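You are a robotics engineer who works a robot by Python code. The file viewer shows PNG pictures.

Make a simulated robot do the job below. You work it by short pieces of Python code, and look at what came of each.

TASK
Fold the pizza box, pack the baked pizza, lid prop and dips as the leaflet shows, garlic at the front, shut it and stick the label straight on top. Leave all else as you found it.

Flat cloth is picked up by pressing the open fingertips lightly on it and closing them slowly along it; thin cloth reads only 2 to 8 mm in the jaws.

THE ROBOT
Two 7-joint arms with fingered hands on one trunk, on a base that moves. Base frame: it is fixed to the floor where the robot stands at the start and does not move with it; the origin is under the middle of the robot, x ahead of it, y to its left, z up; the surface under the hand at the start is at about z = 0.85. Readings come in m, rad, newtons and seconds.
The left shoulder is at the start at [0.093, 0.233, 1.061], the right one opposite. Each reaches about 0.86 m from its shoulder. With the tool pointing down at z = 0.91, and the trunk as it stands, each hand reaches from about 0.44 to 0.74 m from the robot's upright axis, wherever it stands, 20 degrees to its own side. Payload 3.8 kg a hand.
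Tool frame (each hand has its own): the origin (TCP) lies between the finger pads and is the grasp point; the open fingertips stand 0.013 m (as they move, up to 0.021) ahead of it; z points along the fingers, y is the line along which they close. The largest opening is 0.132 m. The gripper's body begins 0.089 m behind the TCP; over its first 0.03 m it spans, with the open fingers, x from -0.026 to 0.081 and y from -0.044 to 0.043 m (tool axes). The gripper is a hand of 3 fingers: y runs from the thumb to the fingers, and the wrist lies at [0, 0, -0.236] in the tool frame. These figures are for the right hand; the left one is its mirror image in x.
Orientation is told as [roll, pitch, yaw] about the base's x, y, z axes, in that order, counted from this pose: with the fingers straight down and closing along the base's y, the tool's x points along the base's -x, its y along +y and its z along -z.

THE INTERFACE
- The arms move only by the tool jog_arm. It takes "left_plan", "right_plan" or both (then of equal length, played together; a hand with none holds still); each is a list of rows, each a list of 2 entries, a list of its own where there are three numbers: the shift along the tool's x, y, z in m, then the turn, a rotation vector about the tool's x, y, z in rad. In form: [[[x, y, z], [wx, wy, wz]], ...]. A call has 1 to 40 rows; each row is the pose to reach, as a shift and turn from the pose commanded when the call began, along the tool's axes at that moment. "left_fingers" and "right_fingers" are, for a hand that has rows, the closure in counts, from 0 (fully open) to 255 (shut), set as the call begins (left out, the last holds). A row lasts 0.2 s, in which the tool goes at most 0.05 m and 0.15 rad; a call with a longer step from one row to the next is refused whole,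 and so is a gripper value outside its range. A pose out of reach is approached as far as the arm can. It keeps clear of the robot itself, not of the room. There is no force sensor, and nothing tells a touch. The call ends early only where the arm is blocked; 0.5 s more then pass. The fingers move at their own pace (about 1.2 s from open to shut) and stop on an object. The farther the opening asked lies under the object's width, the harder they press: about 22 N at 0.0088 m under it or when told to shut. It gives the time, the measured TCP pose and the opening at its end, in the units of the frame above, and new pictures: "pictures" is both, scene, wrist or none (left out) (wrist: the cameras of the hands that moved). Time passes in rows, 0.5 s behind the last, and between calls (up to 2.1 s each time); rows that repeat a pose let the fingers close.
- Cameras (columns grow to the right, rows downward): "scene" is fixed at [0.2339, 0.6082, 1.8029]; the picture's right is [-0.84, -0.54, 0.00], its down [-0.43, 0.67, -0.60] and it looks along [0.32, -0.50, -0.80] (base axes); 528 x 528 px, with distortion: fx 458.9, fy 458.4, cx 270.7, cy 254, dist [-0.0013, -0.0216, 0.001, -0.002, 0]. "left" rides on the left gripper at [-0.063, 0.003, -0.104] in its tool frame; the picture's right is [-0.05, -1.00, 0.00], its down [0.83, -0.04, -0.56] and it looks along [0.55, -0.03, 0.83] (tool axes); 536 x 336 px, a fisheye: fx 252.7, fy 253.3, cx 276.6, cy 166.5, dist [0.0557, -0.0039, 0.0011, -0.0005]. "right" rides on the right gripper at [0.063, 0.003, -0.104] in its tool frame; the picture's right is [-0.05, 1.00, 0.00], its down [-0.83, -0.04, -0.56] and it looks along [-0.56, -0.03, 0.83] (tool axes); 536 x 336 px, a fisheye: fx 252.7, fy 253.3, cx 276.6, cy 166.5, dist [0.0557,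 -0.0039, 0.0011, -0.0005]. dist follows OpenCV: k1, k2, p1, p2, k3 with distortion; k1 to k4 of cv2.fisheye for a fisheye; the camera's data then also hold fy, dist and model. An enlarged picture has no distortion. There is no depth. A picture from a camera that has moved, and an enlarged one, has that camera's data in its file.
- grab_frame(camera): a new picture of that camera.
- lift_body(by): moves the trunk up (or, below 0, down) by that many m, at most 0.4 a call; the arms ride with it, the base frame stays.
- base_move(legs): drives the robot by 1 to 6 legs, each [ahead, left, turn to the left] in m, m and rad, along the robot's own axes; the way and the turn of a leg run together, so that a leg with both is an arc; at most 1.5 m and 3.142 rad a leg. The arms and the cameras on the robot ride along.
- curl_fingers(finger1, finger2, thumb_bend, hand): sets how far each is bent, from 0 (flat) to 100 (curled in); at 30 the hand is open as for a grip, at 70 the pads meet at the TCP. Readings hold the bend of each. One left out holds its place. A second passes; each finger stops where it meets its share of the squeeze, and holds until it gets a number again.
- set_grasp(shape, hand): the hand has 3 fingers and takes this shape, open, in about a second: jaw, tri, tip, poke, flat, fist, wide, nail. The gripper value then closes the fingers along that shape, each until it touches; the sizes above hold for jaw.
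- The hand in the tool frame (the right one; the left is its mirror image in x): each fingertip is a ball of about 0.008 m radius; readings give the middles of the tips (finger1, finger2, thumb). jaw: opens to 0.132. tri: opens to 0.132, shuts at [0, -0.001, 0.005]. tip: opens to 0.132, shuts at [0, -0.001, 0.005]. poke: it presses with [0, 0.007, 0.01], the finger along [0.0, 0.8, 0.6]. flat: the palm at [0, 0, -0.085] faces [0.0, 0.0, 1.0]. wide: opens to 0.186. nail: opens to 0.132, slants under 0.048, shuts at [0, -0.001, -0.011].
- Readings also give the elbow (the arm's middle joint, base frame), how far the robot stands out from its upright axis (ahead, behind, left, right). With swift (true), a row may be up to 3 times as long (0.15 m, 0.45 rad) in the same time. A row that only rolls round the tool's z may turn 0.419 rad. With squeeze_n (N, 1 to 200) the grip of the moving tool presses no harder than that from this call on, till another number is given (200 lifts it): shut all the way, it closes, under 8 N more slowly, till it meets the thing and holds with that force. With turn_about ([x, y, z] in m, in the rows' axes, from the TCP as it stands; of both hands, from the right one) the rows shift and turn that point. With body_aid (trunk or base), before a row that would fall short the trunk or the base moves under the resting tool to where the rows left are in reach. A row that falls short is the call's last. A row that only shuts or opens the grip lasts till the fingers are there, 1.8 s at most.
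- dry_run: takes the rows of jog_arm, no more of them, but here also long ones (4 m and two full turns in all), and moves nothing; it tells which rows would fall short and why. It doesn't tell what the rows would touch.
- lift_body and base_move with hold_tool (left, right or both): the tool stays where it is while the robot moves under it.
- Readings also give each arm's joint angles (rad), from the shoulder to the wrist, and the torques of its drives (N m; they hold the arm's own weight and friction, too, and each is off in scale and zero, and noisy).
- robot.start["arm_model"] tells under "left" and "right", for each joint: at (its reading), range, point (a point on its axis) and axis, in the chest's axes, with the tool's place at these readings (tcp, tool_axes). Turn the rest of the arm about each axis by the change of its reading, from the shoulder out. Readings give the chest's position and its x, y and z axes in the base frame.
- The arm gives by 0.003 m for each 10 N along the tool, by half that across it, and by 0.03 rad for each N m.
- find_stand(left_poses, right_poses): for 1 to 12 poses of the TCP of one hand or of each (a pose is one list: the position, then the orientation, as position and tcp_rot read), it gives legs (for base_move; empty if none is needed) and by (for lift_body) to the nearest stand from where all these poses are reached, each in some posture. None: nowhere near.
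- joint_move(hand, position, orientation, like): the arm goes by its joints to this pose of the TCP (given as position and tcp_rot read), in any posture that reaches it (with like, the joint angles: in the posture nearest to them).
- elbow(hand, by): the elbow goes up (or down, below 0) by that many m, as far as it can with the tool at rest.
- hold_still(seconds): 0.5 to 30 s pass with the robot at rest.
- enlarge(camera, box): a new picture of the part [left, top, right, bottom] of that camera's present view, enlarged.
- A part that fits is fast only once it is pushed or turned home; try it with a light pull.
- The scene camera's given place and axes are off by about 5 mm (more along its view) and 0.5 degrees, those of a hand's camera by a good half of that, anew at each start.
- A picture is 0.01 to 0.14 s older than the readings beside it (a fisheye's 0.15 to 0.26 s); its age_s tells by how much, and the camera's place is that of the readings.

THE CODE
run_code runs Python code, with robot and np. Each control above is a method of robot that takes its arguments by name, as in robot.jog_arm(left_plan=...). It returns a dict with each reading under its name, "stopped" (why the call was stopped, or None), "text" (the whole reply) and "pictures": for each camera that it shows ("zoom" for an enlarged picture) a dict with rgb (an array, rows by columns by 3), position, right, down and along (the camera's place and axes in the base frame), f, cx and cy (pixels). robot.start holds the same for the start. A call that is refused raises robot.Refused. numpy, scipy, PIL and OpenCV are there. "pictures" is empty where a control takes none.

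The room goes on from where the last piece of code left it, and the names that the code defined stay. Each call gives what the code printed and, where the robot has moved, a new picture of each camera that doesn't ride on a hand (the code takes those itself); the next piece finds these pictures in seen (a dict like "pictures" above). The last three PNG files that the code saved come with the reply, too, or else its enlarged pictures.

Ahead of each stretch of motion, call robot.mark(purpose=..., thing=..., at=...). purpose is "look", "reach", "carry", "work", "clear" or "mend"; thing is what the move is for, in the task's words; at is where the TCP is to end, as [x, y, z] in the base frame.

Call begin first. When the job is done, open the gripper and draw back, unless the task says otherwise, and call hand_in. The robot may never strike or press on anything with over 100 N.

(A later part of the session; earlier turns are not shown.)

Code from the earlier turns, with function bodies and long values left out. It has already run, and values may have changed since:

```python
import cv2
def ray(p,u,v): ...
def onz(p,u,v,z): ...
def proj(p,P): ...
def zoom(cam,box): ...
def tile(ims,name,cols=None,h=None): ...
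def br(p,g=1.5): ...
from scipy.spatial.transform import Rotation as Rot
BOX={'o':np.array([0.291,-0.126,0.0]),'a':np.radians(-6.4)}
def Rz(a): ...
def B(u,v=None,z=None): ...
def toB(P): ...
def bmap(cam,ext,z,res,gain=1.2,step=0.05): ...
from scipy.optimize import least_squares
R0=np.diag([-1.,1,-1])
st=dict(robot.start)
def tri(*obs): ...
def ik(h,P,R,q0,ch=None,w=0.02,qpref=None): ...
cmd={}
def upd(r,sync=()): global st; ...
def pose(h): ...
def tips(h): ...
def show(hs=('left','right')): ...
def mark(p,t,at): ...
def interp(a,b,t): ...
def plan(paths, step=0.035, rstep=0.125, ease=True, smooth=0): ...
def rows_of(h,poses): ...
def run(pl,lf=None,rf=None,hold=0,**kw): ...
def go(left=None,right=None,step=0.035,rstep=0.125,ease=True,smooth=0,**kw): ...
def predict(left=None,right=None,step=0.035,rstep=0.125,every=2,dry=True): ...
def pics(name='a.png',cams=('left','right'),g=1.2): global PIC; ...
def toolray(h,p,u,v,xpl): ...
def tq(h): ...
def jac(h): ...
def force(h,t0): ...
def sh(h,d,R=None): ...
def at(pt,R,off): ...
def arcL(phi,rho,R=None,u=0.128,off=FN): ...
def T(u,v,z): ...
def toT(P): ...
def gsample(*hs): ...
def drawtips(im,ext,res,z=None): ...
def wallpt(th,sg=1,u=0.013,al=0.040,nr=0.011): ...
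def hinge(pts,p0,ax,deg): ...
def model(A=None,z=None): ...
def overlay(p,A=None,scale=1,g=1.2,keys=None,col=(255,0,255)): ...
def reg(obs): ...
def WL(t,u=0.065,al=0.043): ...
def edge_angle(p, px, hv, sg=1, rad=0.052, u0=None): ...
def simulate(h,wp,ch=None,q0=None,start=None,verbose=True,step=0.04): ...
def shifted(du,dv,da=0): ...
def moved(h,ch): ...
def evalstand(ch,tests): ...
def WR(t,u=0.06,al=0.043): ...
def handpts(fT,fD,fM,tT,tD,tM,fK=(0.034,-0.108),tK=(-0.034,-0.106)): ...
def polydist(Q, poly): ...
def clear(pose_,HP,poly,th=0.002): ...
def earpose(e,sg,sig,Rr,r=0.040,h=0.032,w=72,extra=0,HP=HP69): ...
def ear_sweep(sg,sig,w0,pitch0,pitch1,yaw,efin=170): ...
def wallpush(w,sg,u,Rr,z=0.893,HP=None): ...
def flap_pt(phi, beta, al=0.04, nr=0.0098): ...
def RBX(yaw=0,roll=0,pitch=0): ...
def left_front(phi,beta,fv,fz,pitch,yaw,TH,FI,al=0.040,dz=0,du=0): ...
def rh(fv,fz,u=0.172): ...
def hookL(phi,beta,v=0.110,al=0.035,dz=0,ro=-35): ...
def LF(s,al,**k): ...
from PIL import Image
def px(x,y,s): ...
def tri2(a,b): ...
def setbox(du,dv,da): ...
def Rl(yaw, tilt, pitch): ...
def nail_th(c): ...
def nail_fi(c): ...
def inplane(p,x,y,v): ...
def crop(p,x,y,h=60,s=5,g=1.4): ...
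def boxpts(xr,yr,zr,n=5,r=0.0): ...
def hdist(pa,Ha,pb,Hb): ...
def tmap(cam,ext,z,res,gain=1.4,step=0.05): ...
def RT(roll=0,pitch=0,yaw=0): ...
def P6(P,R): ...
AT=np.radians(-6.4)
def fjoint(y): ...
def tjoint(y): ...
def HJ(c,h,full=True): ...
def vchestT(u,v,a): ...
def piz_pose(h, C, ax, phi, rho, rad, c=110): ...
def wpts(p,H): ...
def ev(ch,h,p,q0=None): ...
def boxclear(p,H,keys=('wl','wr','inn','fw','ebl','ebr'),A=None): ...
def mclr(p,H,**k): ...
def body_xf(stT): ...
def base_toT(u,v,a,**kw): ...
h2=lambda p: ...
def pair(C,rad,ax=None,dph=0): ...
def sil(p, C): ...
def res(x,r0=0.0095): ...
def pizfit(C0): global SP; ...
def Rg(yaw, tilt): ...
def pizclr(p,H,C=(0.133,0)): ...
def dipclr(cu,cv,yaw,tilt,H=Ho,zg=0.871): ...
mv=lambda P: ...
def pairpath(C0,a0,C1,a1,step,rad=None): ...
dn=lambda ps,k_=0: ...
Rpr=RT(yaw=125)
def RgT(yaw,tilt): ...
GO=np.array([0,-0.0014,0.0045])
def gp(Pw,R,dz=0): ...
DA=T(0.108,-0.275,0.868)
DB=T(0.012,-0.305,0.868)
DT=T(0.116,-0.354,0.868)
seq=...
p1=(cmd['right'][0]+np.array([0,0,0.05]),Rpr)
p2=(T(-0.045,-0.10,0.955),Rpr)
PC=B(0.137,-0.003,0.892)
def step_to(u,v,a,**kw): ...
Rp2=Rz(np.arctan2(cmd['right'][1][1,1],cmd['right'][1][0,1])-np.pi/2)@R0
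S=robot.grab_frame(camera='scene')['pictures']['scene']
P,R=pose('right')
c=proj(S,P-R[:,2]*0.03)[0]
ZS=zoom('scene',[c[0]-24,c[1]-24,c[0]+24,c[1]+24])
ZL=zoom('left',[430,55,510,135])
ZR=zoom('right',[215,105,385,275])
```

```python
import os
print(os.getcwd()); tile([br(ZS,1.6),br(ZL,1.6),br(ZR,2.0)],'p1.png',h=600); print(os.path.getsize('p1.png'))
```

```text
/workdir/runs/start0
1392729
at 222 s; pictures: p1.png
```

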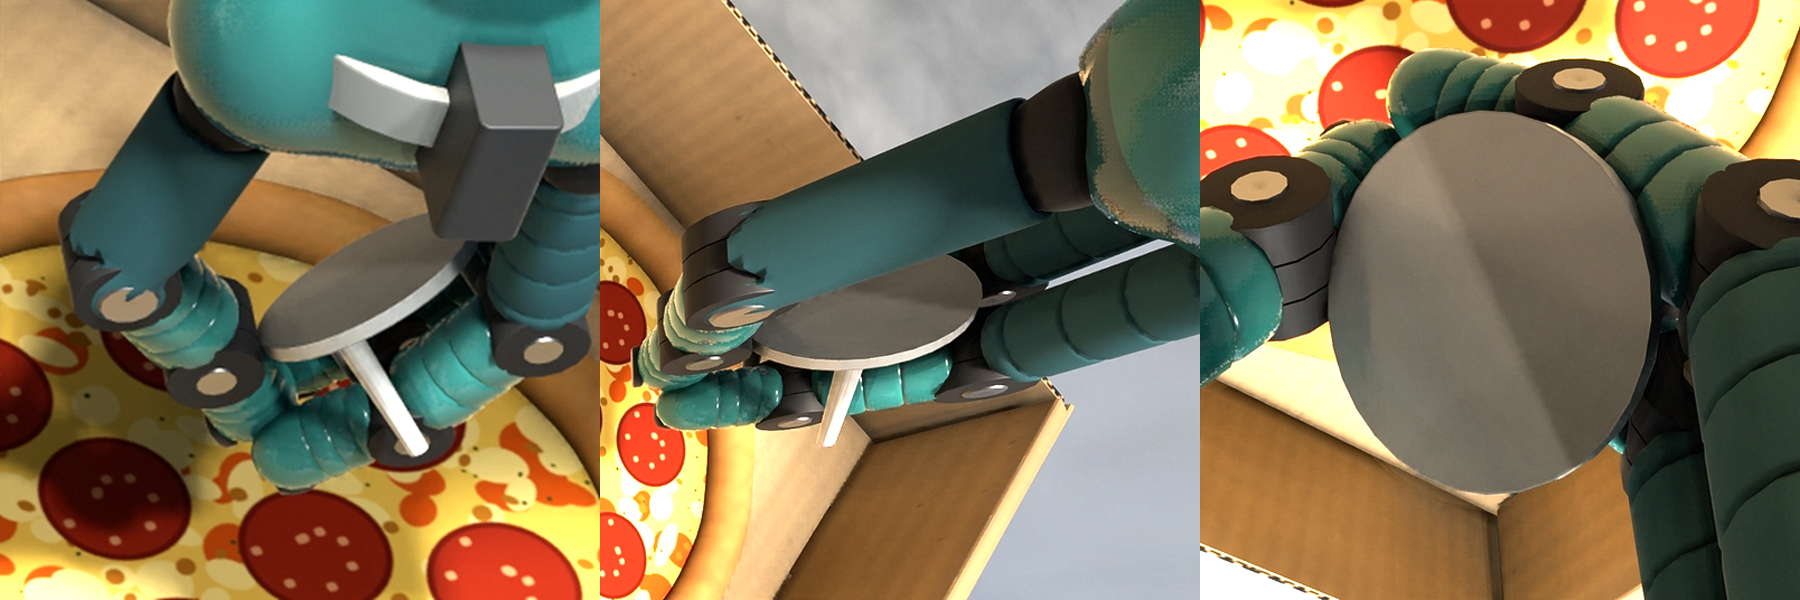

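```python
k6=536/600
ob=[(ZR,[(x-1200,y) for x,y in [(1328,300),(1345,205),(1400,135),(1480,111),(1560,130),(1625,200),(1650,300),(1635,385),(1570,465),(1490,494),(1410,470),(1345,385)]],1.0),
    (ZS,[(259,325),(275,295),(320,258),(380,227),(420,213),(440,268),(390,307),(330,338),(280,348)],0.7),
    (ZL,[(x-600,y) for x,y in [(757,345),(800,358),(860,359),(920,343),(965,313),(982,288),(970,265),(945,254)]],0.7)]
def disc(x,r0=0.0225):
    Rr_=Rot.from_rotvec([x[3],x[4],0]).as_matrix(); a=np.radians(np.arange(0,360,0.5)); return np.array(x[:3])+r0*np.stack([np.cos(a),np.sin(a),0*a],1)@Rr_.T,Rr_
def rs(x):
    ring,_=disc(x); o=[]
    for i,(p,pts,w_) in enumerate(ob):
        pts=(np.array(pts)+.5)*k6-.5; d=ray(p,pts[:,0],pts[:,1]); org=np.array(p['position'])
        if i: org=org+x[3+2*i]*np.array(p['right'])+x[4+2*i]*np.array(p['down'])
        o.append(w_*np.linalg.norm(np.cross(d[:,None],(ring-org)[None]),axis=2).min(1))
    return np.concatenate(o+[x[5:]*0.05])
best=None
for ax in (0.5,-0.5):
  for ay in (0.5,-0.5):
    s=least_squares(rs,[*(P+[0,0,0.03]),ax,ay,0,0,0,0])
    if best is None or s.cost<best.cost: best=s
x=best.x; ring,Rd=disc(x); print(np.std(best.fun).round(4),x[5:].round(4))
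cT=R.T@(x[:3]-P); nT=R.T@Rd[:,2]; print('centre tool',cT.round(4),'normal tool',nT.round(3),'tilt',np.degrees(np.arccos(Rd[2,2])).round(1))
def shift(p,i): q=dict(p); q['position']=np.array(p['position'])+x[3+2*i]*np.array(p['right'])+x[4+2*i]*np.array(p['down']); return q
for a_,b_ in (((345,345),(248,372)),((418,452),(228,445))):
    Xp,e=tri((shift(ZS,1),*px(*a_,k6)),(shift(ZL,2),*px(*b_,k6))); print((R.T@(Xp-P)).round(4),np.round(e,4),(Rd.T@(Xp-x[:3])).round(4))
foot=Rd.T@(Xp-x[:3]); a0_=np.arctan2(foot[1],foot[0]); rf=np.hypot(*foot[:2])
FT=np.array([R.T@(x[:3]+Rd@np.array([rf*np.cos(a0_+k_*2.0944),rf*np.sin(a0_+k_*2.0944),-0.0275])-P) for k_ in range(3)]); print('feet tool',FT.round(4))
for nm,xx,yy,xp_ in (('tD',1259-1200,186,0.009),('fD',1580-1200,79,0.021),('fM',1790-1200,198,0.0225)): print(nm,toolray('right',ZR,*px(xx,yy,k6),xp_).round(4))
```

```text
0.0001 [-0.0041  0.0045  0.0024  0.0026]
centre tool [ 0.0003  0.0062 -0.03  ] normal tool [ 0.529 -0.577 -0.623] tilt 51.6
[-0.0205 -0.002  -0.0355] [0.0005 0.0005] [-0.0055  0.0222 -0.0029]
[-0.0328  0.0136 -0.0197] [0.0004 0.0004] [-0.0057  0.0207 -0.0282]
feet tool [[-0.0324  0.0132 -0.0201]
 [-0.0063  0.0397 -0.0225]
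 [-0.0039  0.0134  0.0039]]
tD [ 0.009  -0.0191 -0.017 ]
fD [ 0.021   0.0211 -0.0155]
fM [ 0.0225  0.0341 -0.0451]
at 222 s; pictures: none, as the robot has not moved
```

```python
HS=np.vstack([handpts((0.003,0.004),(0.0211,-0.0155),(0.0341,-0.0451),(-0.0055,0.002),(-0.0191,-0.017),(-0.038,-0.044)),HJ(255,'right')[48:],boxpts((-0.055,-0.028),(-.015,.015),(-.135,-.095),3)])
def Rsad(om,tilt,bias):
    # fingers' side and wrist towards table direction om; bias lowers the tool's -x side
    return Rz(AT+np.radians(om-90))@Rot.from_euler('y',np.radians(bias)).as_matrix()@Rot.from_euler('x',np.radians(-tilt)).as_matrix()@R0
ZT=0.8635
def sad(om,tilt,bias,gap,C=(0.137,-0.003),ct=(-0.006,0.003,-0.022)):
    R_=Rsad(om,tilt,bias); P_=B(*C,0.9)-R_@np.array(ct); low=(wpts((P_,R_),HS)[:,2]-HS[:,3]).min(); return (P_+np.array([0,0,ZT+gap-low]),R_)
for om in (190,215,235):
    p=sad(om,50,10,0.009); print(om,'x axis',p[1][:,0].round(2),'prop normal',(p[1]@nT).round(2),boxclear(p,HS)); simulate('right',[p])
```

```text
190 x axis [ 0.06 -0.98  0.17] prop normal [-0.08 -0.38  0.92] {'wl': 0.093, 'wr': 0.05, 'inn': 0.029, 'fw': 0.035, 'ebl': 0.118, 'ebr': 0.107}
   0 [ 2.15  0.7  -1.52  1.99 -2.42  1.25  1.37] elbT [-0.22 -0.28  1.1 ] wrT [-0.13  0.    1.04] e 0.0 0.0
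right min vT -0.278 err 0.0 margin 0.45 elb zmin 1.1
215 x axis [ 0.47 -0.86  0.17] prop normal [ 0.09 -0.38  0.92] {'wl': 0.109, 'wr': 0.042, 'inn': 0.034, 'fw': 0.04, 'ebl': 0.113, 'ebr': 0.108}
   0 [ 1.99  0.86 -1.38  1.98 -2.28  0.87  0.79] elbT [-0.25 -0.33  1.07] wrT [-0.11 -0.07  1.04] e 0.0 0.0
right min vT -0.33 err 0.0 margin 0.54 elb zmin 1.07
235 x axis [ 0.74 -0.65  0.17] prop normal [ 0.21 -0.33  0.92] {'wl': 0.105, 'wr': 0.039, 'inn': 0.049, 'fw': 0.056, 'ebl': 0.111, 'ebr': 0.102}
   0 [ 1.95  0.91 -1.35  1.84 -1.79  0.63  0.07] elbT [-0.26 -0.34  1.06] wrT [-0.08 -0.11  1.04] e 0.0 0.0
right min vT -0.343 err 0.0 margin 0.67 elb zmin 1.06
at 222 s; pictures: none, as the robot has not moved
```

```python
ps_=sad(205,50,11,0.009); pm=interp(cmd['right'],ps_,0.6); pm=(pm[0]+np.array([0,0,0.008]),pm[1])
mark('mend','lid prop',ps_[0])
r=go(right=[pm,ps_],rstep=0.12,smooth=0.6)
def views(name,c3,half=22,hs=600,zr=(215,105,385,275),g=(1.3,1.3,1.6)):
    global S,ZS,ZL,ZR,PIC
    S=robot.grab_frame(camera='scene')['pictures']['scene']; PIC={h:robot.grab_frame(camera=h)['pictures'][h] for h in ('left','right')}
    c=proj(S,c3)[0]; ZS=zoom('scene',[c[0]-half,c[1]-half,c[0]+half,c[1]+half])
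    c=proj(PIC['left'],c3)[0]; c=np.clip(c,42,[494,294]); ZL=zoom('left',[c[0]-42,c[1]-42,c[0]+42,c[1]+42]); ZR=zoom('right',zr)
    tile([br(ZS,g[0]),br(ZL,g[1]),br(ZR,g[2])],name,h=hs)
views('p2.png',B(0.137,-0.003,0.89))
r=upd(robot.curl_fingers(thumb_bend=45,hand='right'))
show(); views('p3.png',B(0.137,-0.003,0.89))
```

```text
left tcp [0.2479 0.2051 0.9987] err mm [ 0.4 -0.2 -0.2] rot [0. 0. 0.] w 0.0798 elb [-0.03  0.54  1.14] q [ 2.1   1.82 -1.4   1.8  -1.04  1.02 -1.63]
   tips [[0.2928, 0.2239, 0.9919], [0.2788, 0.2367, 0.9782], [0.2112, 0.1741, 1.005]] tool [[-0.0116, 0.0474, 0.0057], [0.0117, 0.047, 0.0053], [0.0005, -0.0483, 0.0039]] bend [46.0, 46.0, 46.0]
right tcp [ 0.1557 -0.0027  0.8919] err mm [-1.7 -0.4  1.5] rot [ 0.001 -0.001 -0.002] w 0.0207 elb [-0.13 -0.32  1.11] q [ 2.16  0.81 -1.56  2.01 -2.39  0.97  1.14]
   tips [[0.1615, -0.0142, 0.8883], [0.1527, 0.0082, 0.887], [0.1753, 0.0097, 0.9097]] tool [[0.0119, 0.0044, 0.004], [-0.0119, 0.0008, 0.0032], [0.0006, -0.0286, 0.0061]] bend [71.0, 73.0, 61.0]
at 226 s; pictures: scene, p2.png, p3.png
```

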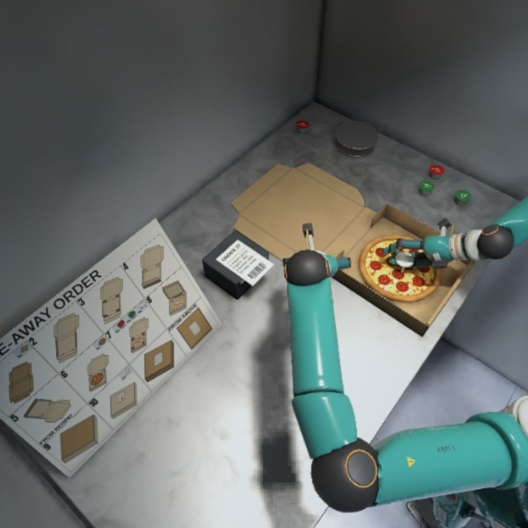

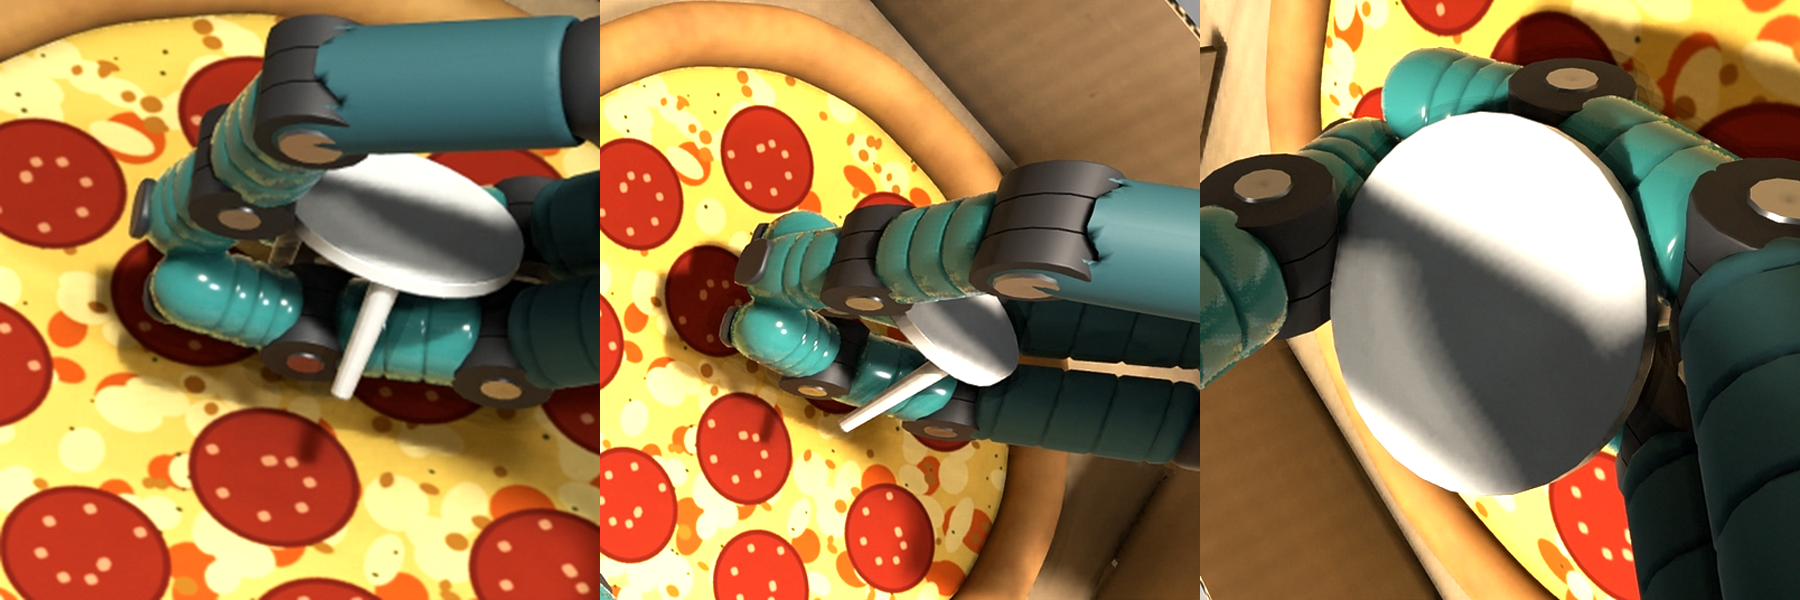

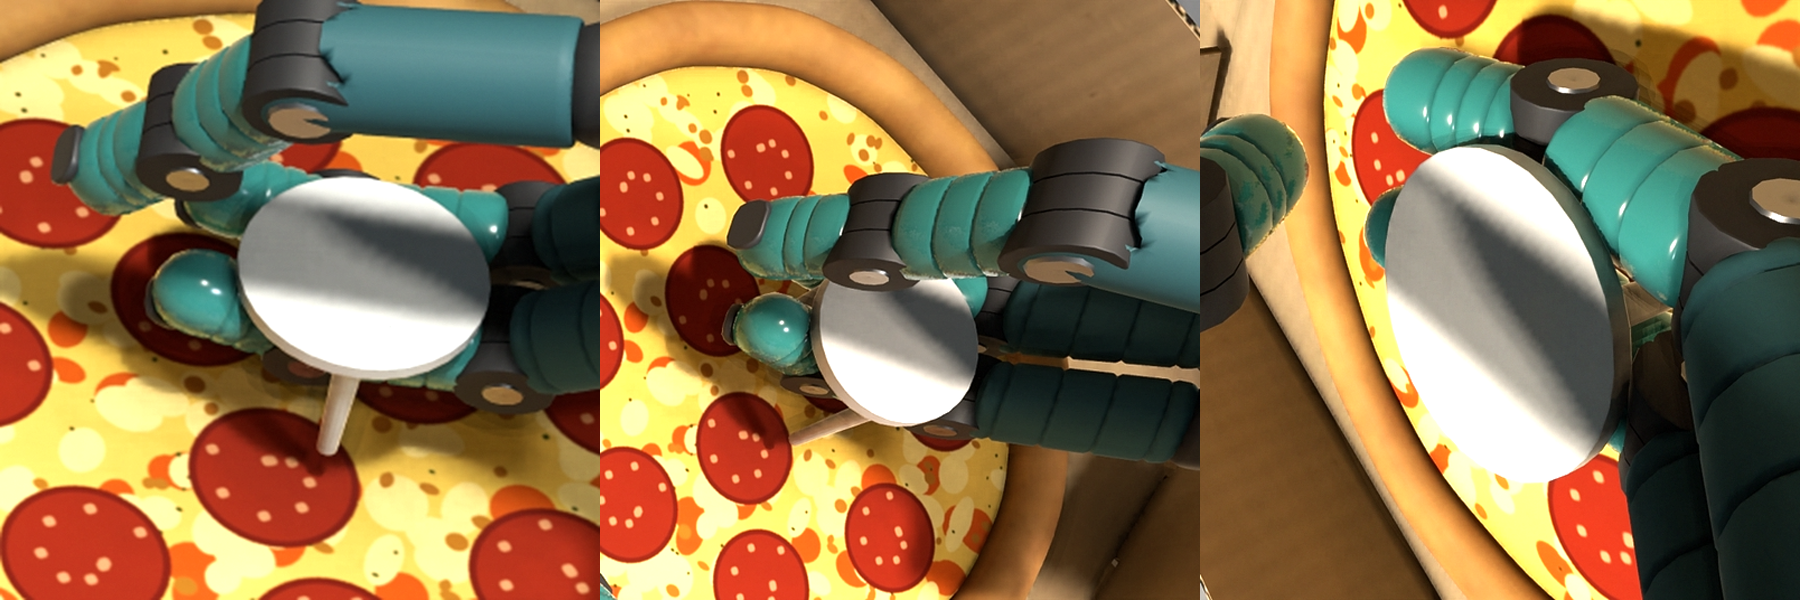

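```python
def fitdisc(ob,x0):
    def rs(x):
        ring,_=disc(x); o=[]
        for i,(p,pts,w_) in enumerate(ob):
            pts=(np.array(pts)+.5)*k6-.5; d=ray(p,pts[:,0],pts[:,1]); org=np.array(p['position'])
            if i: org=org+x[3+2*i]*np.array(p['right'])+x[4+2*i]*np.array(p['down'])
            o.append(w_*np.linalg.norm(np.cross(d[:,None],(ring-org)[None]),axis=2).min(1))
        return np.concatenate(o+[x[5:]*0.05])
    s=least_squares(rs,[*x0,0.01,0.01]+[0]*(2*len(ob)-2)); return s.x,np.std(s.fun)
ob=[(ZR,[(a-1200,b) for a,b in [(1385,270),(1395,195),(1430,155),(1475,146),(1530,175),(1585,255),(1614,360),(1603,435),(1570,472),(1530,482),(1470,452),(1410,365)]],1.0),
    (ZS,[(239,260),(262,210),(310,184),(360,177),(430,197),(475,240),(490,290),(470,342),(420,366),(375,371),(310,355),(258,312)],0.7),
    (ZL,[(a-600,b) for a,b in [(820,330),(828,295),(965,305),(978,350),(965,395),(935,418),(905,423),(860,405),(832,370)]],0.7)]
x,sd=fitdisc(ob,B(0.135,0.003,0.90)); ring,Rd=disc(x); P,R=pose('right')
print(sd,x[5:].round(4),'centre',toB(x[:3]).round(4),'tool',(R.T@(x[:3]-P)).round(4),'normal tool',(R.T@Rd[:,2]).round(3),'normal box',(Rd[:,2]@Rz(BOX['a'])).round(3))
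Xp,e=tri((shift(ZS,1),*px(328,452,k6)),(shift(ZL,2),*px(190,441,k6))); print('foot',toB(Xp).round(4),np.round(e,4),(Rd.T@(Xp-x[:3])).round(4))
for a_,b_ in (((274,476),(144,447)),((85,555),(160,575))):
    Xp,e=tri((shift(ZS,1),*px(*a_,k6)),(shift(ZL,2),*px(*b_,k6))); print('topping',toB(Xp).round(4),np.round(e,4))
Xp,e=tri((shift(ZS,1),*px(268,462,k6)),(shift(ZL,2),*px(155,435,k6))); print('spot',toB(Xp).round(4),np.round(e,4))
for nm,xx,yy,xp_ in (('fD',1573-1200,81,0.021),('fM',1785-1200,200,0.0225)): print(nm,toolray('right',ZR,*px(xx,yy,k6),xp_).round(4))
for nm,a_,b_ in (('f2 M',(503,392),(346,430)),('f2 D',(297,366),(213,389))):
    Xp,e=tri((shift(ZS,1),*px(*a_,k6)),(shift(ZL,2),*px(*b_,k6))); print(nm,toB(Xp).round(4),(R.T@(Xp-P)).round(4),np.round(e,4))
```

```text
0.00021903913556512274 [-0.0069  0.0033 -0.0013  0.0002] centre [ 0.1331 -0.0029  0.8961] tool [-0.0086  0.0087 -0.0195] normal tool [ 0.198 -0.783 -0.59 ] normal box [0.049 0.014 0.999]
foot [0.1233 0.0141 0.8665] [0. 0.] [-0.0062  0.0183 -0.0297]
topping [0.1294 0.0202 0.8601] [0.0002 0.0002]
topping [0.1378 0.088  0.9117] [0.0048 0.0048]
spot [0.1313 0.0201 0.8644] [0.0011 0.0011]
fD [ 0.021   0.0205 -0.0113]
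fM [ 0.0225  0.0343 -0.0414]
f2 M [ 0.1022 -0.003   0.8865] [-0.0233  0.0319 -0.0366] [0.0001 0.0001]
f2 D [0.1348 0.0122 0.8816] [-0.024   0.0126 -0.0058] [0. 0.]
at 226 s; pictures: none, as the robot has not moved
```

```python
D2=np.array([-0.012,0.019,-0.014]); Pc,Rc=cmd['right']; Dw=Pc+Rc@D2
R_=Rsad(205,49,1); lat=R_[:,0]*[1,1,0]
p=(Dw+np.array([0,0,-0.009])-0.0012*lat-R_@D2,R_)
mark('mend','lid prop',p[0])
r=run({'right':[interp(cmd['right'],p,t) for t in (0.3,0.65,1)]})
show(); views('p4.png',B(0.137,-0.003,0.885))
```

```text
left tcp [0.2478 0.2049 0.9985] err mm [ 0.3 -0.4 -0.4] rot [0.002 0.002 0.002] w 0.0798 elb [-0.03  0.54  1.15] q [ 2.1   1.82 -1.4   1.8  -1.04  1.01 -1.63]
   tips [[0.2926, 0.2238, 0.9916], [0.2786, 0.2366, 0.978], [0.2112, 0.1738, 1.0048]] tool [[-0.0116, 0.0474, 0.0057], [0.0117, 0.047, 0.0053], [0.0005, -0.0483, 0.0039]] bend [46.0, 46.0, 46.0]
right tcp [ 0.1571 -0.0022  0.8792] err mm [-0.4 -0.   0.2] rot [-0.001  0.001 -0.001] w 0.0397 elb [-0.14 -0.33  1.1 ] q [ 2.1   0.84 -1.54  1.96 -2.3   0.82  1.14]
   tips [[0.1624, -0.013, 0.8735], [0.1537, 0.0093, 0.8763], [0.1881, 0.0135, 0.9134]] tool [[0.0119, 0.0044, 0.004], [-0.0119, 0.0008, 0.0032], [-0.0003, -0.0486, 0.0037]] bend [72.0, 73.0, 46.0]
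at 227 s; pictures: scene, p4.png
```

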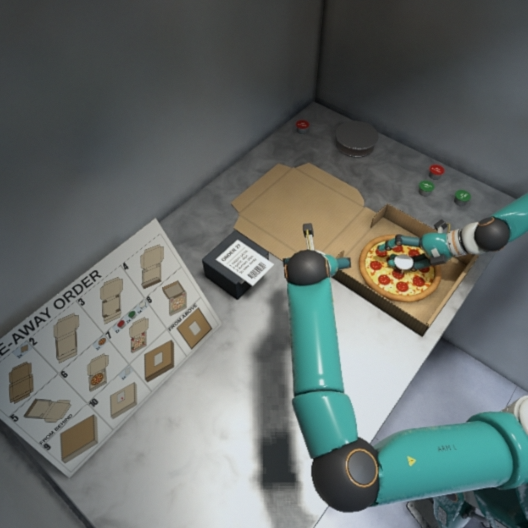

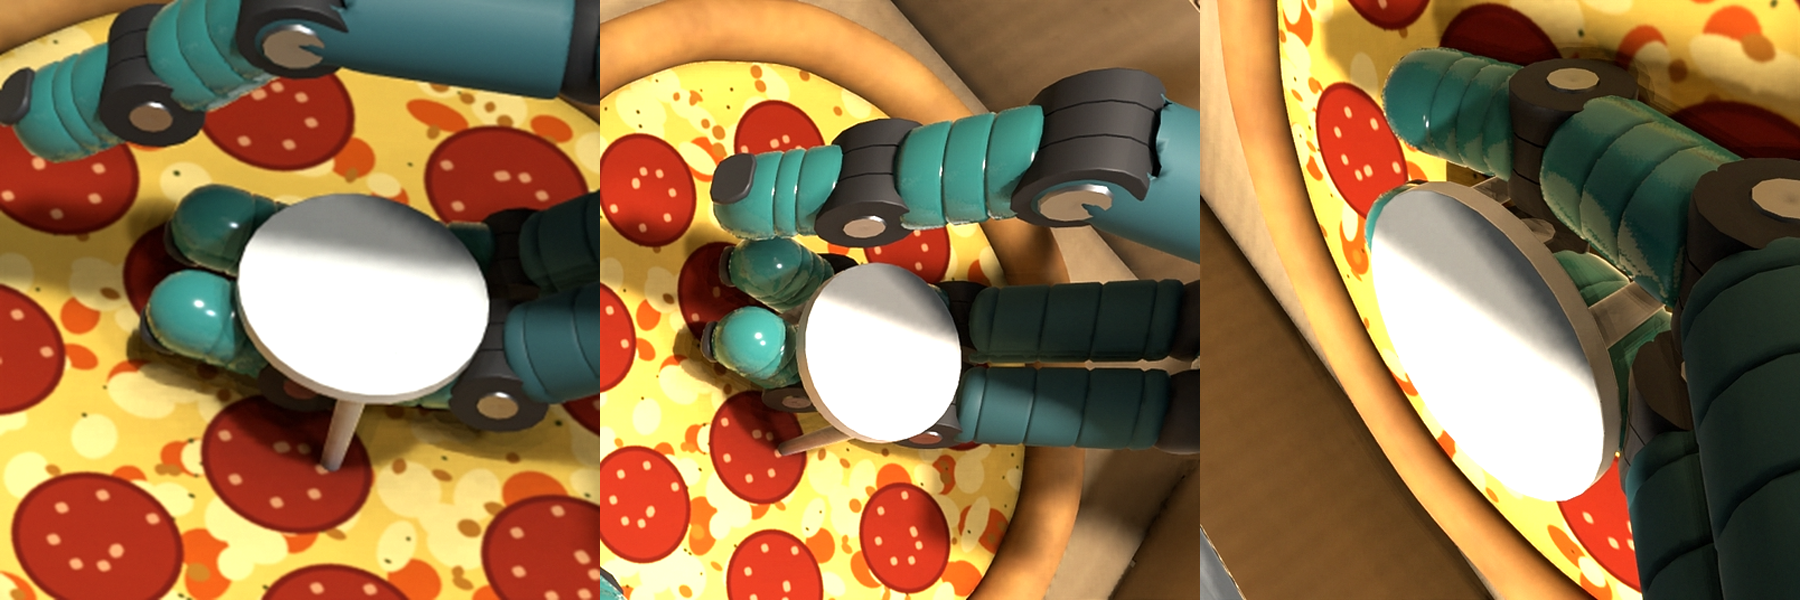

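```python
ob=[(ZR,[(a-1200,b) for a,b in [(1372,260),(1378,215),(1405,190),(1450,195),(1510,245),(1570,325),(1602,410),(1598,470),(1570,498),(1530,497),(1470,450),(1405,350)]],1.0),
    (ZS,[(238,280),(258,230),(305,200),(355,193),(425,212),(472,255),(489,305),(470,362),(420,390),(375,395),(310,377),(256,330)],0.7),
    (ZL,[(a-600,b) for a,b in [(804,345),(822,292),(885,263),(940,290),(961,355),(945,412),(890,441),(835,412)]],0.7)]
x,sd=fitdisc(ob,B(0.133,0.0,0.89)); ring,Rd=disc(x); P,R=pose('right')
print(sd,'centre',toB(x[:3]).round(4),'tool',(R.T@(x[:3]-P)).round(4),'normal box',(Rd[:,2]@Rz(BOX['a'])).round(3)); PROP=x[:3].copy()
Pc,Rc=cmd['right']; e1=-Rc[:,2]*[1,1,0]; e1/=np.linalg.norm(e1); TIP=np.array([0,0.003,0.004]); t0=Pc+Rc@TIP
HO=np.vstack([handpts((0.003,0.004),(0.0205,-0.013),(0.0341,-0.043),*tjoint(0.0486)),HS[48:]])
def wd(s,dz,tilt): R_=Rsad(205,tilt,1); return (t0+e1*s+np.array([0,0,dz])-R_@TIP,R_)
path=[wd(0.008,0.0003,49),wd(0.02,0.0005,49),wd(0.033,0.001,48),wd(0.046,0.002,42),wd(0.058,0.004,35),wd(0.064,0.018,28),wd(0.062,0.045,21)]
def propclr(p,H):
    Q=wpts(p,H)-PROP; return round(float(np.min(np.hypot(np.maximum(np.hypot(Q[:,0],Q[:,1])-0.0225,0),np.maximum(np.abs(Q[:,2]+0.0015)-0.0015,0))-H[:,3])),4)
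for p in [cmd['right']]+path: print(min(boxclear(p,HO).values()),propclr(p,HO),round(pizclr(p,HO,(0.137,-0.003)),4))
simulate('right',path,verbose=False)
```

```text
0.00022874121767608036 centre [ 1.317e-01 -3.000e-04  8.888e-01] tool [-0.0125  0.0071 -0.0232] normal box [0.034 0.054 0.998]
0.023 -0.0033 -0.0092
0.021 -0.0008 -0.0089
0.018 0.0027 -0.0087
0.013 0.0029 -0.0077
0.014 0.0019 -0.0042
0.02 0.0064 -0.0016
0.031 0.0102 0.0124
0.053 0.026 0.0394
right min vT -0.337 err 0.0 margin 0.44 elb zmin 1.1
at 227 s; pictures: none, as the robot has not moved
```

```python
mark('clear','lid prop',path[-1][0])
pl=plan({'right':path},step=[0.006,0.009,0.011,0.013,0.014,0.018,0.025],ease=False)
r=run(pl)
show(); views('p5.png',B(0.135,-0.003,0.88),zr=(150,20,380,250))
```

```text
left tcp [0.248  0.2051 0.9985] err mm [ 0.5 -0.1 -0.4] rot [0.002 0.002 0.002] w 0.0798 elb [-0.03  0.55  1.15] q [ 2.1   1.82 -1.4   1.8  -1.04  1.02 -1.63]
   tips [[0.2928, 0.2241, 0.9916], [0.2788, 0.2368, 0.978], [0.2114, 0.174, 1.0048]] tool [[-0.0116, 0.0474, 0.0057], [0.0117, 0.047, 0.0053], [0.0005, -0.0483, 0.0039]] bend [46.0, 46.0, 46.0]
right tcp [ 0.103  -0.0261  0.9242] err mm [-0.4  0.9  0.3] rot [ 0.002  0.004 -0.001] w 0.0416 elb [-0.14 -0.3   1.17] q [ 2.37  0.82 -1.53  1.79 -1.47  1.16  0.68]
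   tips [[0.1057, -0.0381, 0.9191], [0.0982, -0.0153, 0.9208], [0.1465, -0.006, 0.938]] tool [[0.0119, 0.0044, 0.004], [-0.0119, 0.0008, 0.0032], [0.0007, -0.0497, 0.0041]] bend [71.0, 73.0, 46.0]
at 229 s; pictures: scene, p5.png
```

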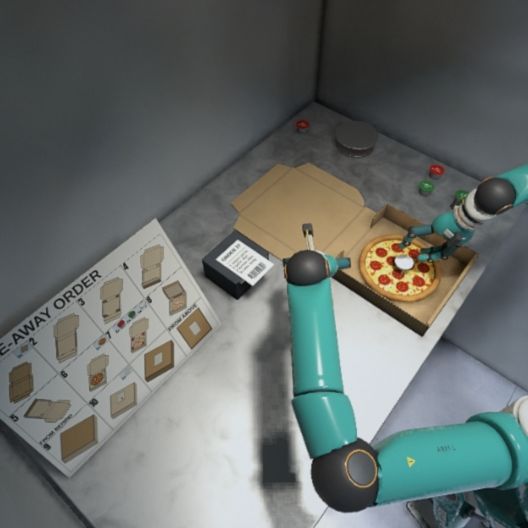

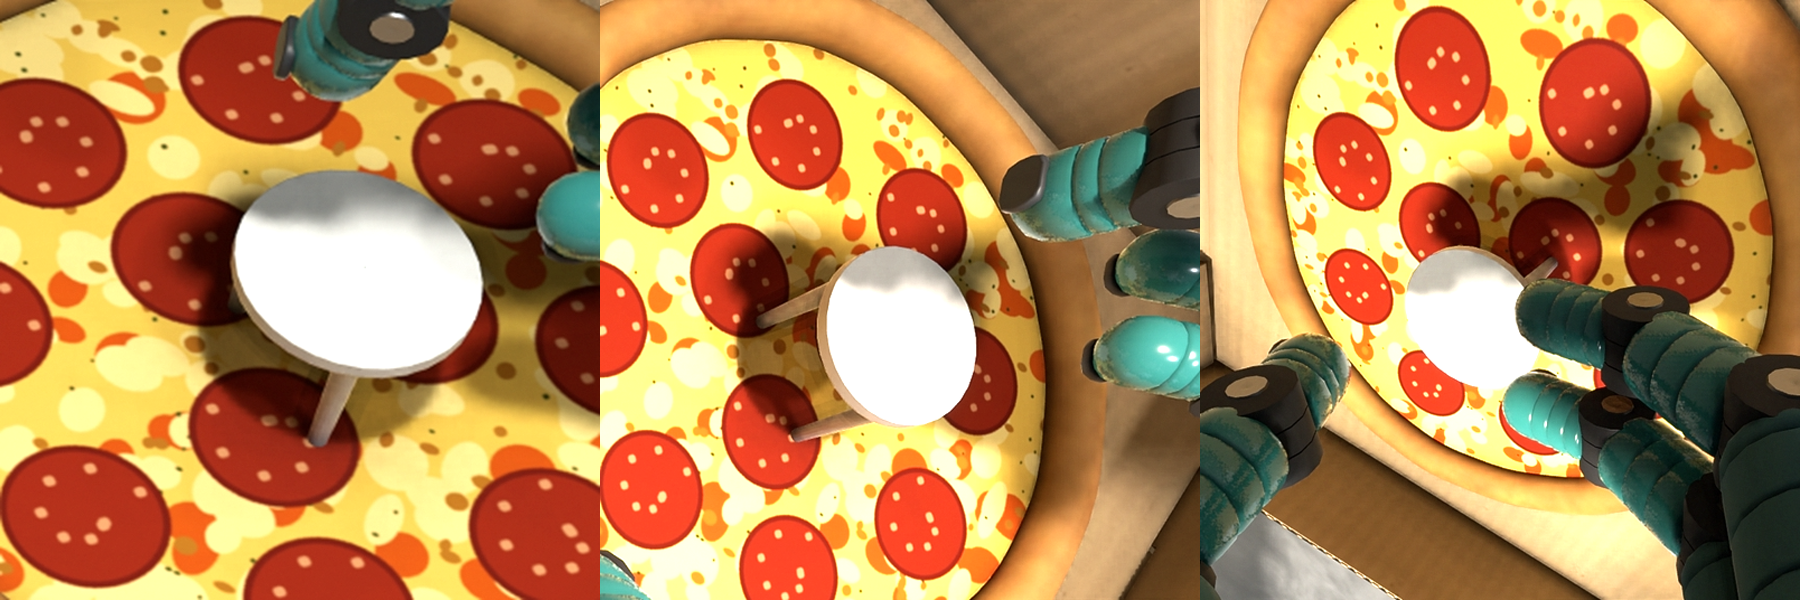

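```python
ZG=0.8675
DA=T(0.109,-0.272,ZG); DB=T(0.013,-0.3025,ZG); DT=T(0.118,-0.351,ZG)
RA=RgT(120,21); pre_=gp(DA,RA,0.042)
via=(B(0.16,-0.16,0.945),interp(cmd['right'],pre_,0.5)[1])
simulate('right',[via,pre_],verbose=False)
pl=plan({'right':[via,pre_]},smooth=1.0); print([min(boxclear(p,HJ(115,'right')).values()) for p in pl['right']])
mark('reach','garlic dip',gp(DA,RA)[0])
r=run(pl,rf=118)
def finddip(col,h='right',z=0.877,near=None,name=None):
    p=robot.grab_frame(camera=h)['pictures'][h]; c=proj(p,[near[0],near[1],z])[0]; s=np.abs(proj(p,np.array([[near[0]+a,near[1]+b,z] for a,b in ((.04,0),(-.04,0),(0,.04),(0,-.04))]))-c).max()
    Z=zoom(h,[max(0,c[0]-s),max(0,c[1]-s),min(536,c[0]+s),min(336,c[1]+s)]); im=cv2.GaussianBlur(Z['rgb'].astype(float),(0,0),1.0)
    m=((im[...,1]>1.35*im[...,0])&(im[...,1]>1.3*im[...,2]) if col=='g' else (im[...,0]>1.9*im[...,1])&(im[...,0]>1.9*im[...,2])).astype(np.uint8)
    cs=cv2.findContours(m,cv2.RETR_EXTERNAL,cv2.CHAIN_APPROX_NONE)[0]; cn=max(cs,key=cv2.contourArea)[:,0].astype(float); hull=cv2.convexHull(cn.astype(np.float32))[:,0].astype(float)
    out={}
    for zz in (z,):
        Q=onz(Z,hull[:,0],hull[:,1],zz); s_=least_squares(lambda x:np.hypot(Q[:,0]-x[0],Q[:,1]-x[1])-x[2],[*Q[:,:2].mean(0),0.02],loss='soft_l1',f_scale=0.0004)
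    v=br(Z,1.3).copy(); cv2.polylines(v,[hull.astype(np.int32)],True,(255,0,255),1)
    if name: tile([br(p,1.3),v],name,h=536)
    print('dip T',toT([*s_.x[:2],z]).round(4),'r',s_.x[2].round(4),'sd',np.std(s_.fun).round(4)); return np.array([*s_.x[:2],z]),s_.x[2]
show(); cA,rA=finddip('g',near=DA,name='d1.png')
```

```text
right min vT -0.297 err 0.0 margin 0.58 elb zmin 1.15
[0.04, 0.022, 0.006, 0.01, 0.032, 0.04, 0.058, 0.079, 0.099, 0.108]
left tcp [0.2479 0.205  0.9987] err mm [ 0.4 -0.2 -0.2] rot [ 0.001  0.001 -0.   ] w 0.0798 elb [-0.03  0.55  1.15] q [ 2.1   1.82 -1.4   1.8  -1.04  1.02 -1.63]
   tips [[0.2928, 0.2238, 0.9918], [0.2788, 0.2366, 0.9782], [0.2112, 0.174, 1.005]] tool [[-0.0116, 0.0474, 0.0057], [0.0117, 0.047, 0.0053], [0.0005, -0.0483, 0.0039]] bend [46.0, 46.0, 46.0]
right tcp [ 0.2123 -0.2838  0.9148] err mm [-2.2  0.1  1.1] rot [-0.004  0.003 -0.003] w 0.072 elb [-0.12 -0.29  1.15] q [ 2.31  0.72 -1.7   1.   -1.53  1.44 -0.15]
   tips [[0.1804, -0.3176, 0.9147], [0.1703, -0.2982, 0.9055], [0.251, -0.2629, 0.9103]] tool [[0.0121, 0.0446, 0.005], [-0.0116, 0.0435, 0.0057], [-0.0002, -0.044, 0.0045]] bend [49.0, 49.0, 48.0]
dip T [ 0.1111 -0.2777  0.877 ] r 0.0211 sd 0.0001
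at 231 s; pictures: scene, d1.png
```

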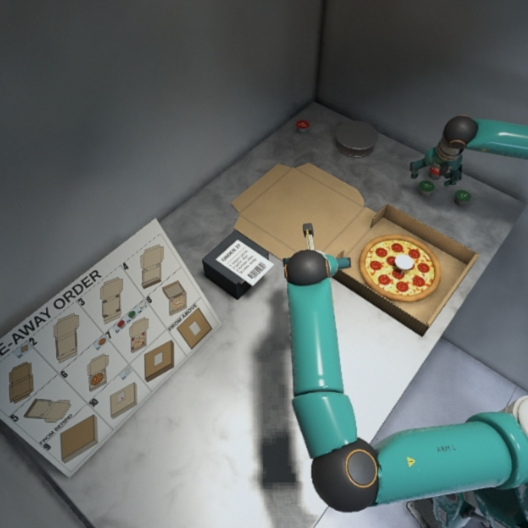

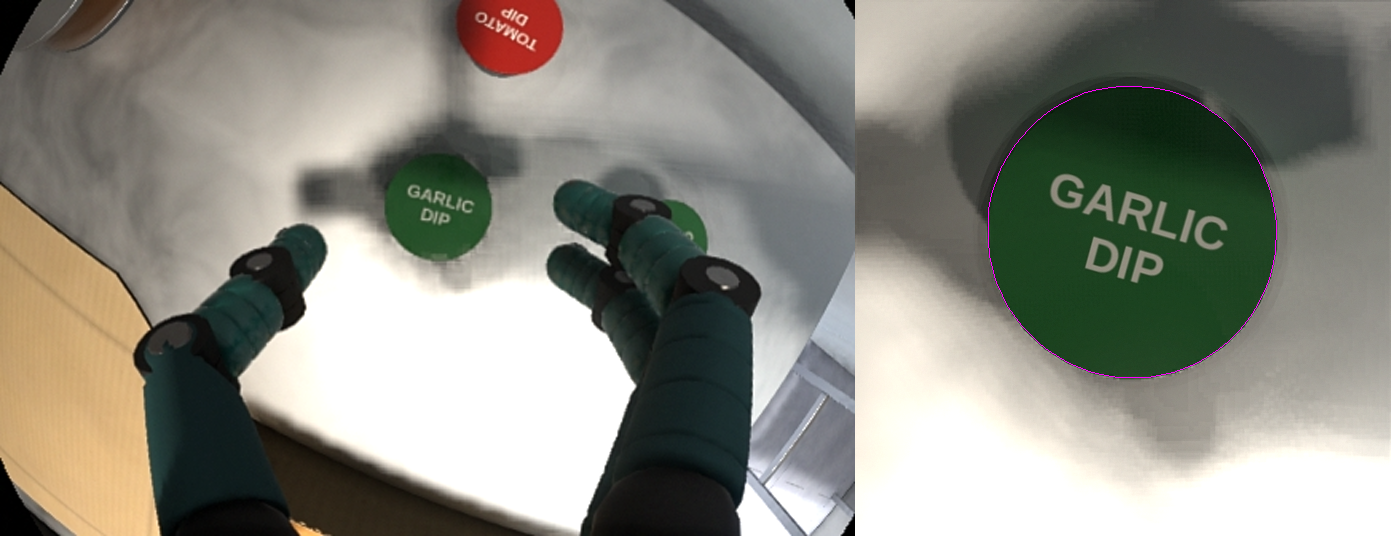

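```python
def bias(h): return pose(h)[0]-cmd[h][0]
gA=gp([cA[0],cA[1],ZG],RA); bz=bias('right')*0.6; gA=(gA[0]-bz,RA)
mark('reach','garlic dip',gA[0])
r=go(right=[gA],step=0.02)
mark('work','garlic dip',gA[0])
r=run({'right':[gA]},rf=255,squeeze_n=10,hold=3)
show(); pics('d1.png',('right',),g=1.3)
```

```text
left tcp [0.2479 0.2051 0.9987] err mm [ 0.4 -0.2 -0.2] rot [ 0.001  0.001 -0.   ] w 0.0798 elb [-0.03  0.55  1.15] q [ 2.1   1.82 -1.4   1.8  -1.04  1.02 -1.63]
   tips [[0.2928, 0.2239, 0.9918], [0.2788, 0.2367, 0.9782], [0.2112, 0.1741, 1.005]] tool [[-0.0116, 0.0474, 0.0057], [0.0117, 0.047, 0.0053], [0.0005, -0.0483, 0.0039]] bend [46.0, 46.0, 46.0]
right tcp [ 0.2181 -0.2905  0.8723] err mm [ 0.1 -0.8  1.3] rot [-0.004  0.001 -0.002] w 0.0302 elb [-0.12 -0.29  1.12] q [ 2.24  0.7  -1.72  0.99 -1.56  1.37 -0.13]
   tips [[0.2058, -0.3127, 0.872], [0.1918, -0.2958, 0.8637], [0.2386, -0.2799, 0.8682]] tool [[0.0119, 0.0218, 0.005], [-0.0113, 0.0253, 0.0049], [-0.0003, -0.0231, 0.0042]] bend [62.0, 60.0, 61.0]
at 235 s; pictures: scene, d1.png
```

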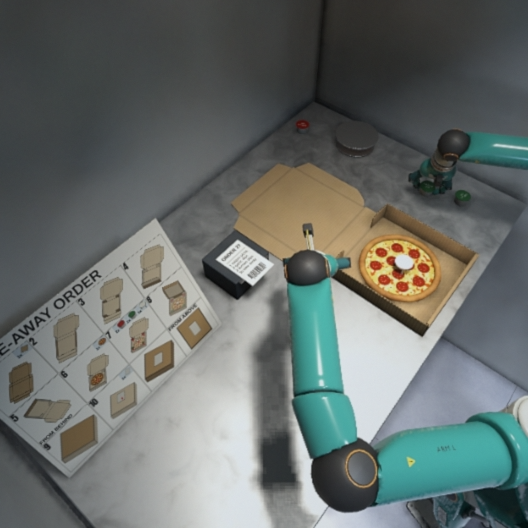

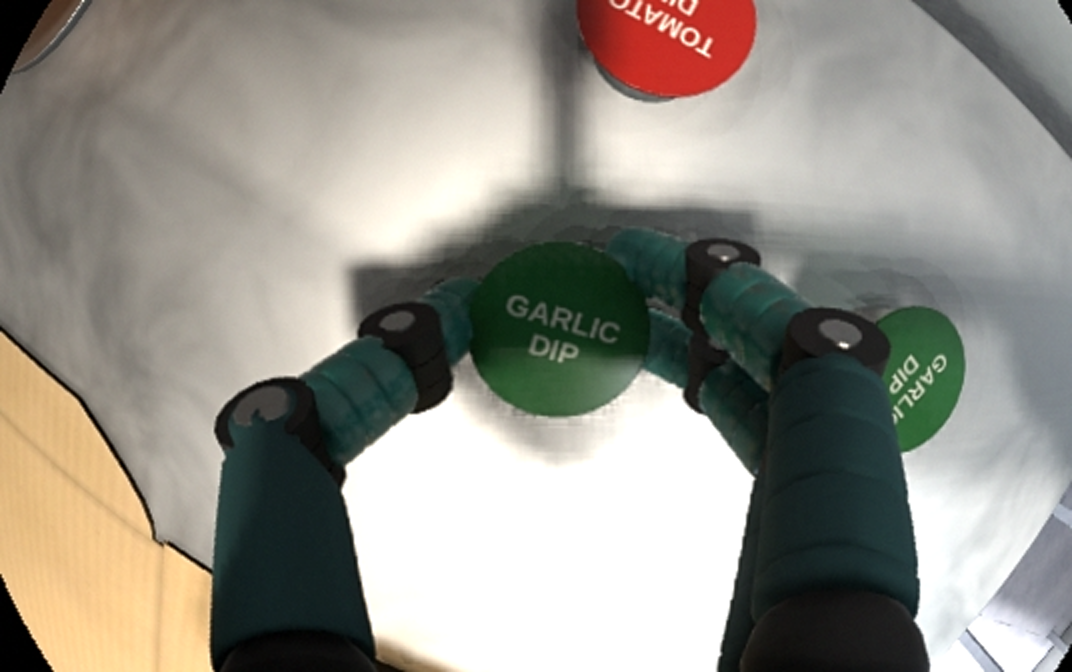

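```python
def inhand(col,h='right',ztop=0.877):
    P,R=pose(h); c,r_=finddip(col,h,ztop,near=P); return R.T@(c-P),r_
oA,r_=inhand('g'); print(oA.round(4))
RFR=RgT(38,21)
def dp(Pw,R,o): return (np.array(Pw)-R@o,R)
up=(cmd['right'][0]+np.array([0,0,0.04]),RA); preFR=dp(B(0.05,-0.083,0.94),RFR,oA)
mid=interp(up,preFR,0.35); mid=(np.array([*mid[0][:2],0.945]),mid[1])
simulate('right',[up,mid,preFR],verbose=False)
pl=plan({'right':[up,mid,preFR]},step=[0.025,0.035,0.035],smooth=0.8)
print([min(boxclear(p,np.vstack([HJ(190,'right'),[[*(oA+RA.T@[0,0,-0.016]),0.022]]])).values()) for p in pl['right']])
mark('carry','garlic dip',dp(B(0.048,-0.085,0.88),RFR,oA)[0])
r=run(pl); show(); pics('d1.png',('right',),g=1.1)
Image.fromarray(bmap('right',(-0.02,0.18,-0.16,0.04),0.853,0.0003,1.3,0.025)).save('d2.png')
```

```text
dip T [ 0.1053 -0.2755  0.877 ] r 0.0212 sd 0.0007
[-0.0026  0.0033 -0.0061]
right min vT -0.27 err 0.0 margin 0.21 elb zmin 1.13
[0.098, 0.107, 0.11, 0.104, 0.088, 0.073, 0.058, 0.042, 0.027, 0.013, 0.002, -0.0, 0.008, 0.02, 0.022]
left tcp [0.248  0.205  0.9988] err mm [ 0.5 -0.2 -0.1] rot [ 0.001  0.001 -0.   ] w 0.0798 elb [-0.03  0.54  1.14] q [ 2.11  1.82 -1.4   1.8  -1.04  1.03 -1.63]
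   tips [[0.2929, 0.2239, 0.9919], [0.2789, 0.2366, 0.9783], [0.2113, 0.174, 1.0051]] tool [[-0.0116, 0.0474, 0.0057], [0.0117, 0.047, 0.0053], [0.0005, -0.0483, 0.0039]] bend [46.0, 46.0, 46.0]
right tcp [ 0.0484 -0.0887  0.9348] err mm [ 0.  -0.3 -0.5] rot [-0.     0.    -0.001] w 0.0302 elb [-0.11 -0.23  1.19] q [ 2.49  0.58 -1.72  1.32 -1.02  1.77  1.69]
   tips [[0.0248, -0.0797, 0.9344], [0.0396, -0.0635, 0.9262], [0.0618, -0.1076, 0.9308]] tool [[0.0119, 0.0218, 0.005], [-0.0113, 0.0253, 0.0049], [-0.0003, -0.0231, 0.0042]] bend [62.0, 60.0, 61.0]
at 238 s; pictures: scene, d1.png, d2.png
```

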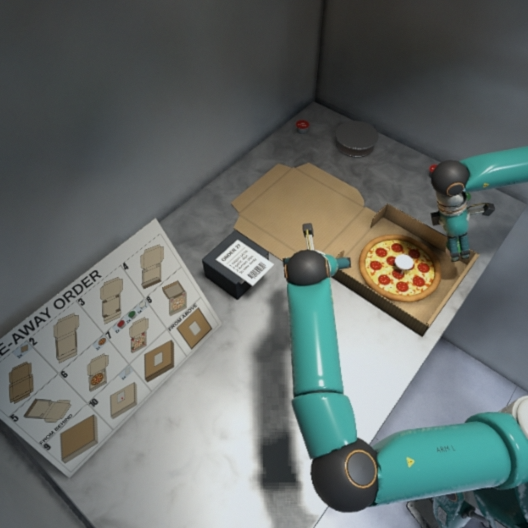

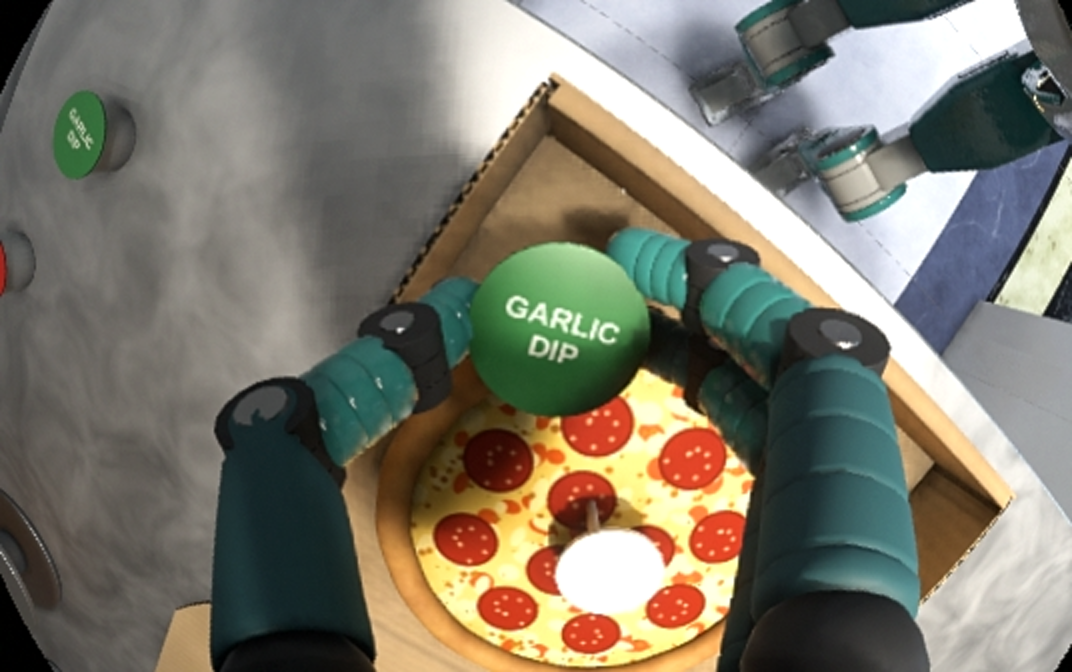

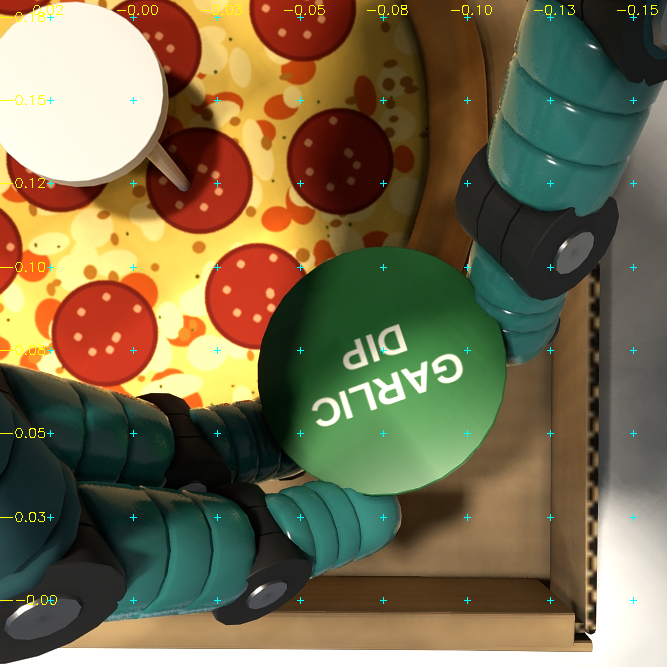

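```python
PCB=np.array([0.1355,-0.006])
def Hact(h='right',op=0.0):
    t=np.array(st[h+'_fingertips']); yf=t[:2,1].mean()+op; yt=-t[2,1]+op
    return np.vstack([handpts(*fjoint(yf),*tjoint(yt)),HS[48:] if h=='right' else HS[48:]*[-1,1,1,1]])
Mb=model(None,0.8515)
def place_search(o,tilt,yaws,angs,H,rad=0.1215):
    out=[]
    for an in angs:
        c=PCB+rad*np.array([np.cos(np.radians(an)),np.sin(np.radians(an))])
        for y in yaws:
            R_=Rg(y,tilt); p=dp(B(*c,0.880),R_,o)
            out.append((round(min(min(clear(p,H[:48],Mb[k_],0.0015) for k_ in ('wl','wr','inn','ebl','ebr')),pizclr(p,H[:48],PCB)),4),an,y,c.round(4).tolist()))
    return sorted(out,reverse=True)[:5]
oA=np.array([-0.003,0.0024,-0.0061])
for s_ in place_search(oA,21,range(25,60,3),range(-144,-128,2),Hact(op=0.003)): print(s_)
```

```text
(0.0009, -132, 55, [0.0542, -0.0963])
(0.0, -132, 58, [0.0542, -0.0963])
(-0.0001, -130, 58, [0.0574, -0.0991])
(-0.0003, -134, 49, [0.0511, -0.0934])
(-0.0009, -132, 52, [0.0542, -0.0963])
at 238 s; pictures: none, as the robot has not moved
```

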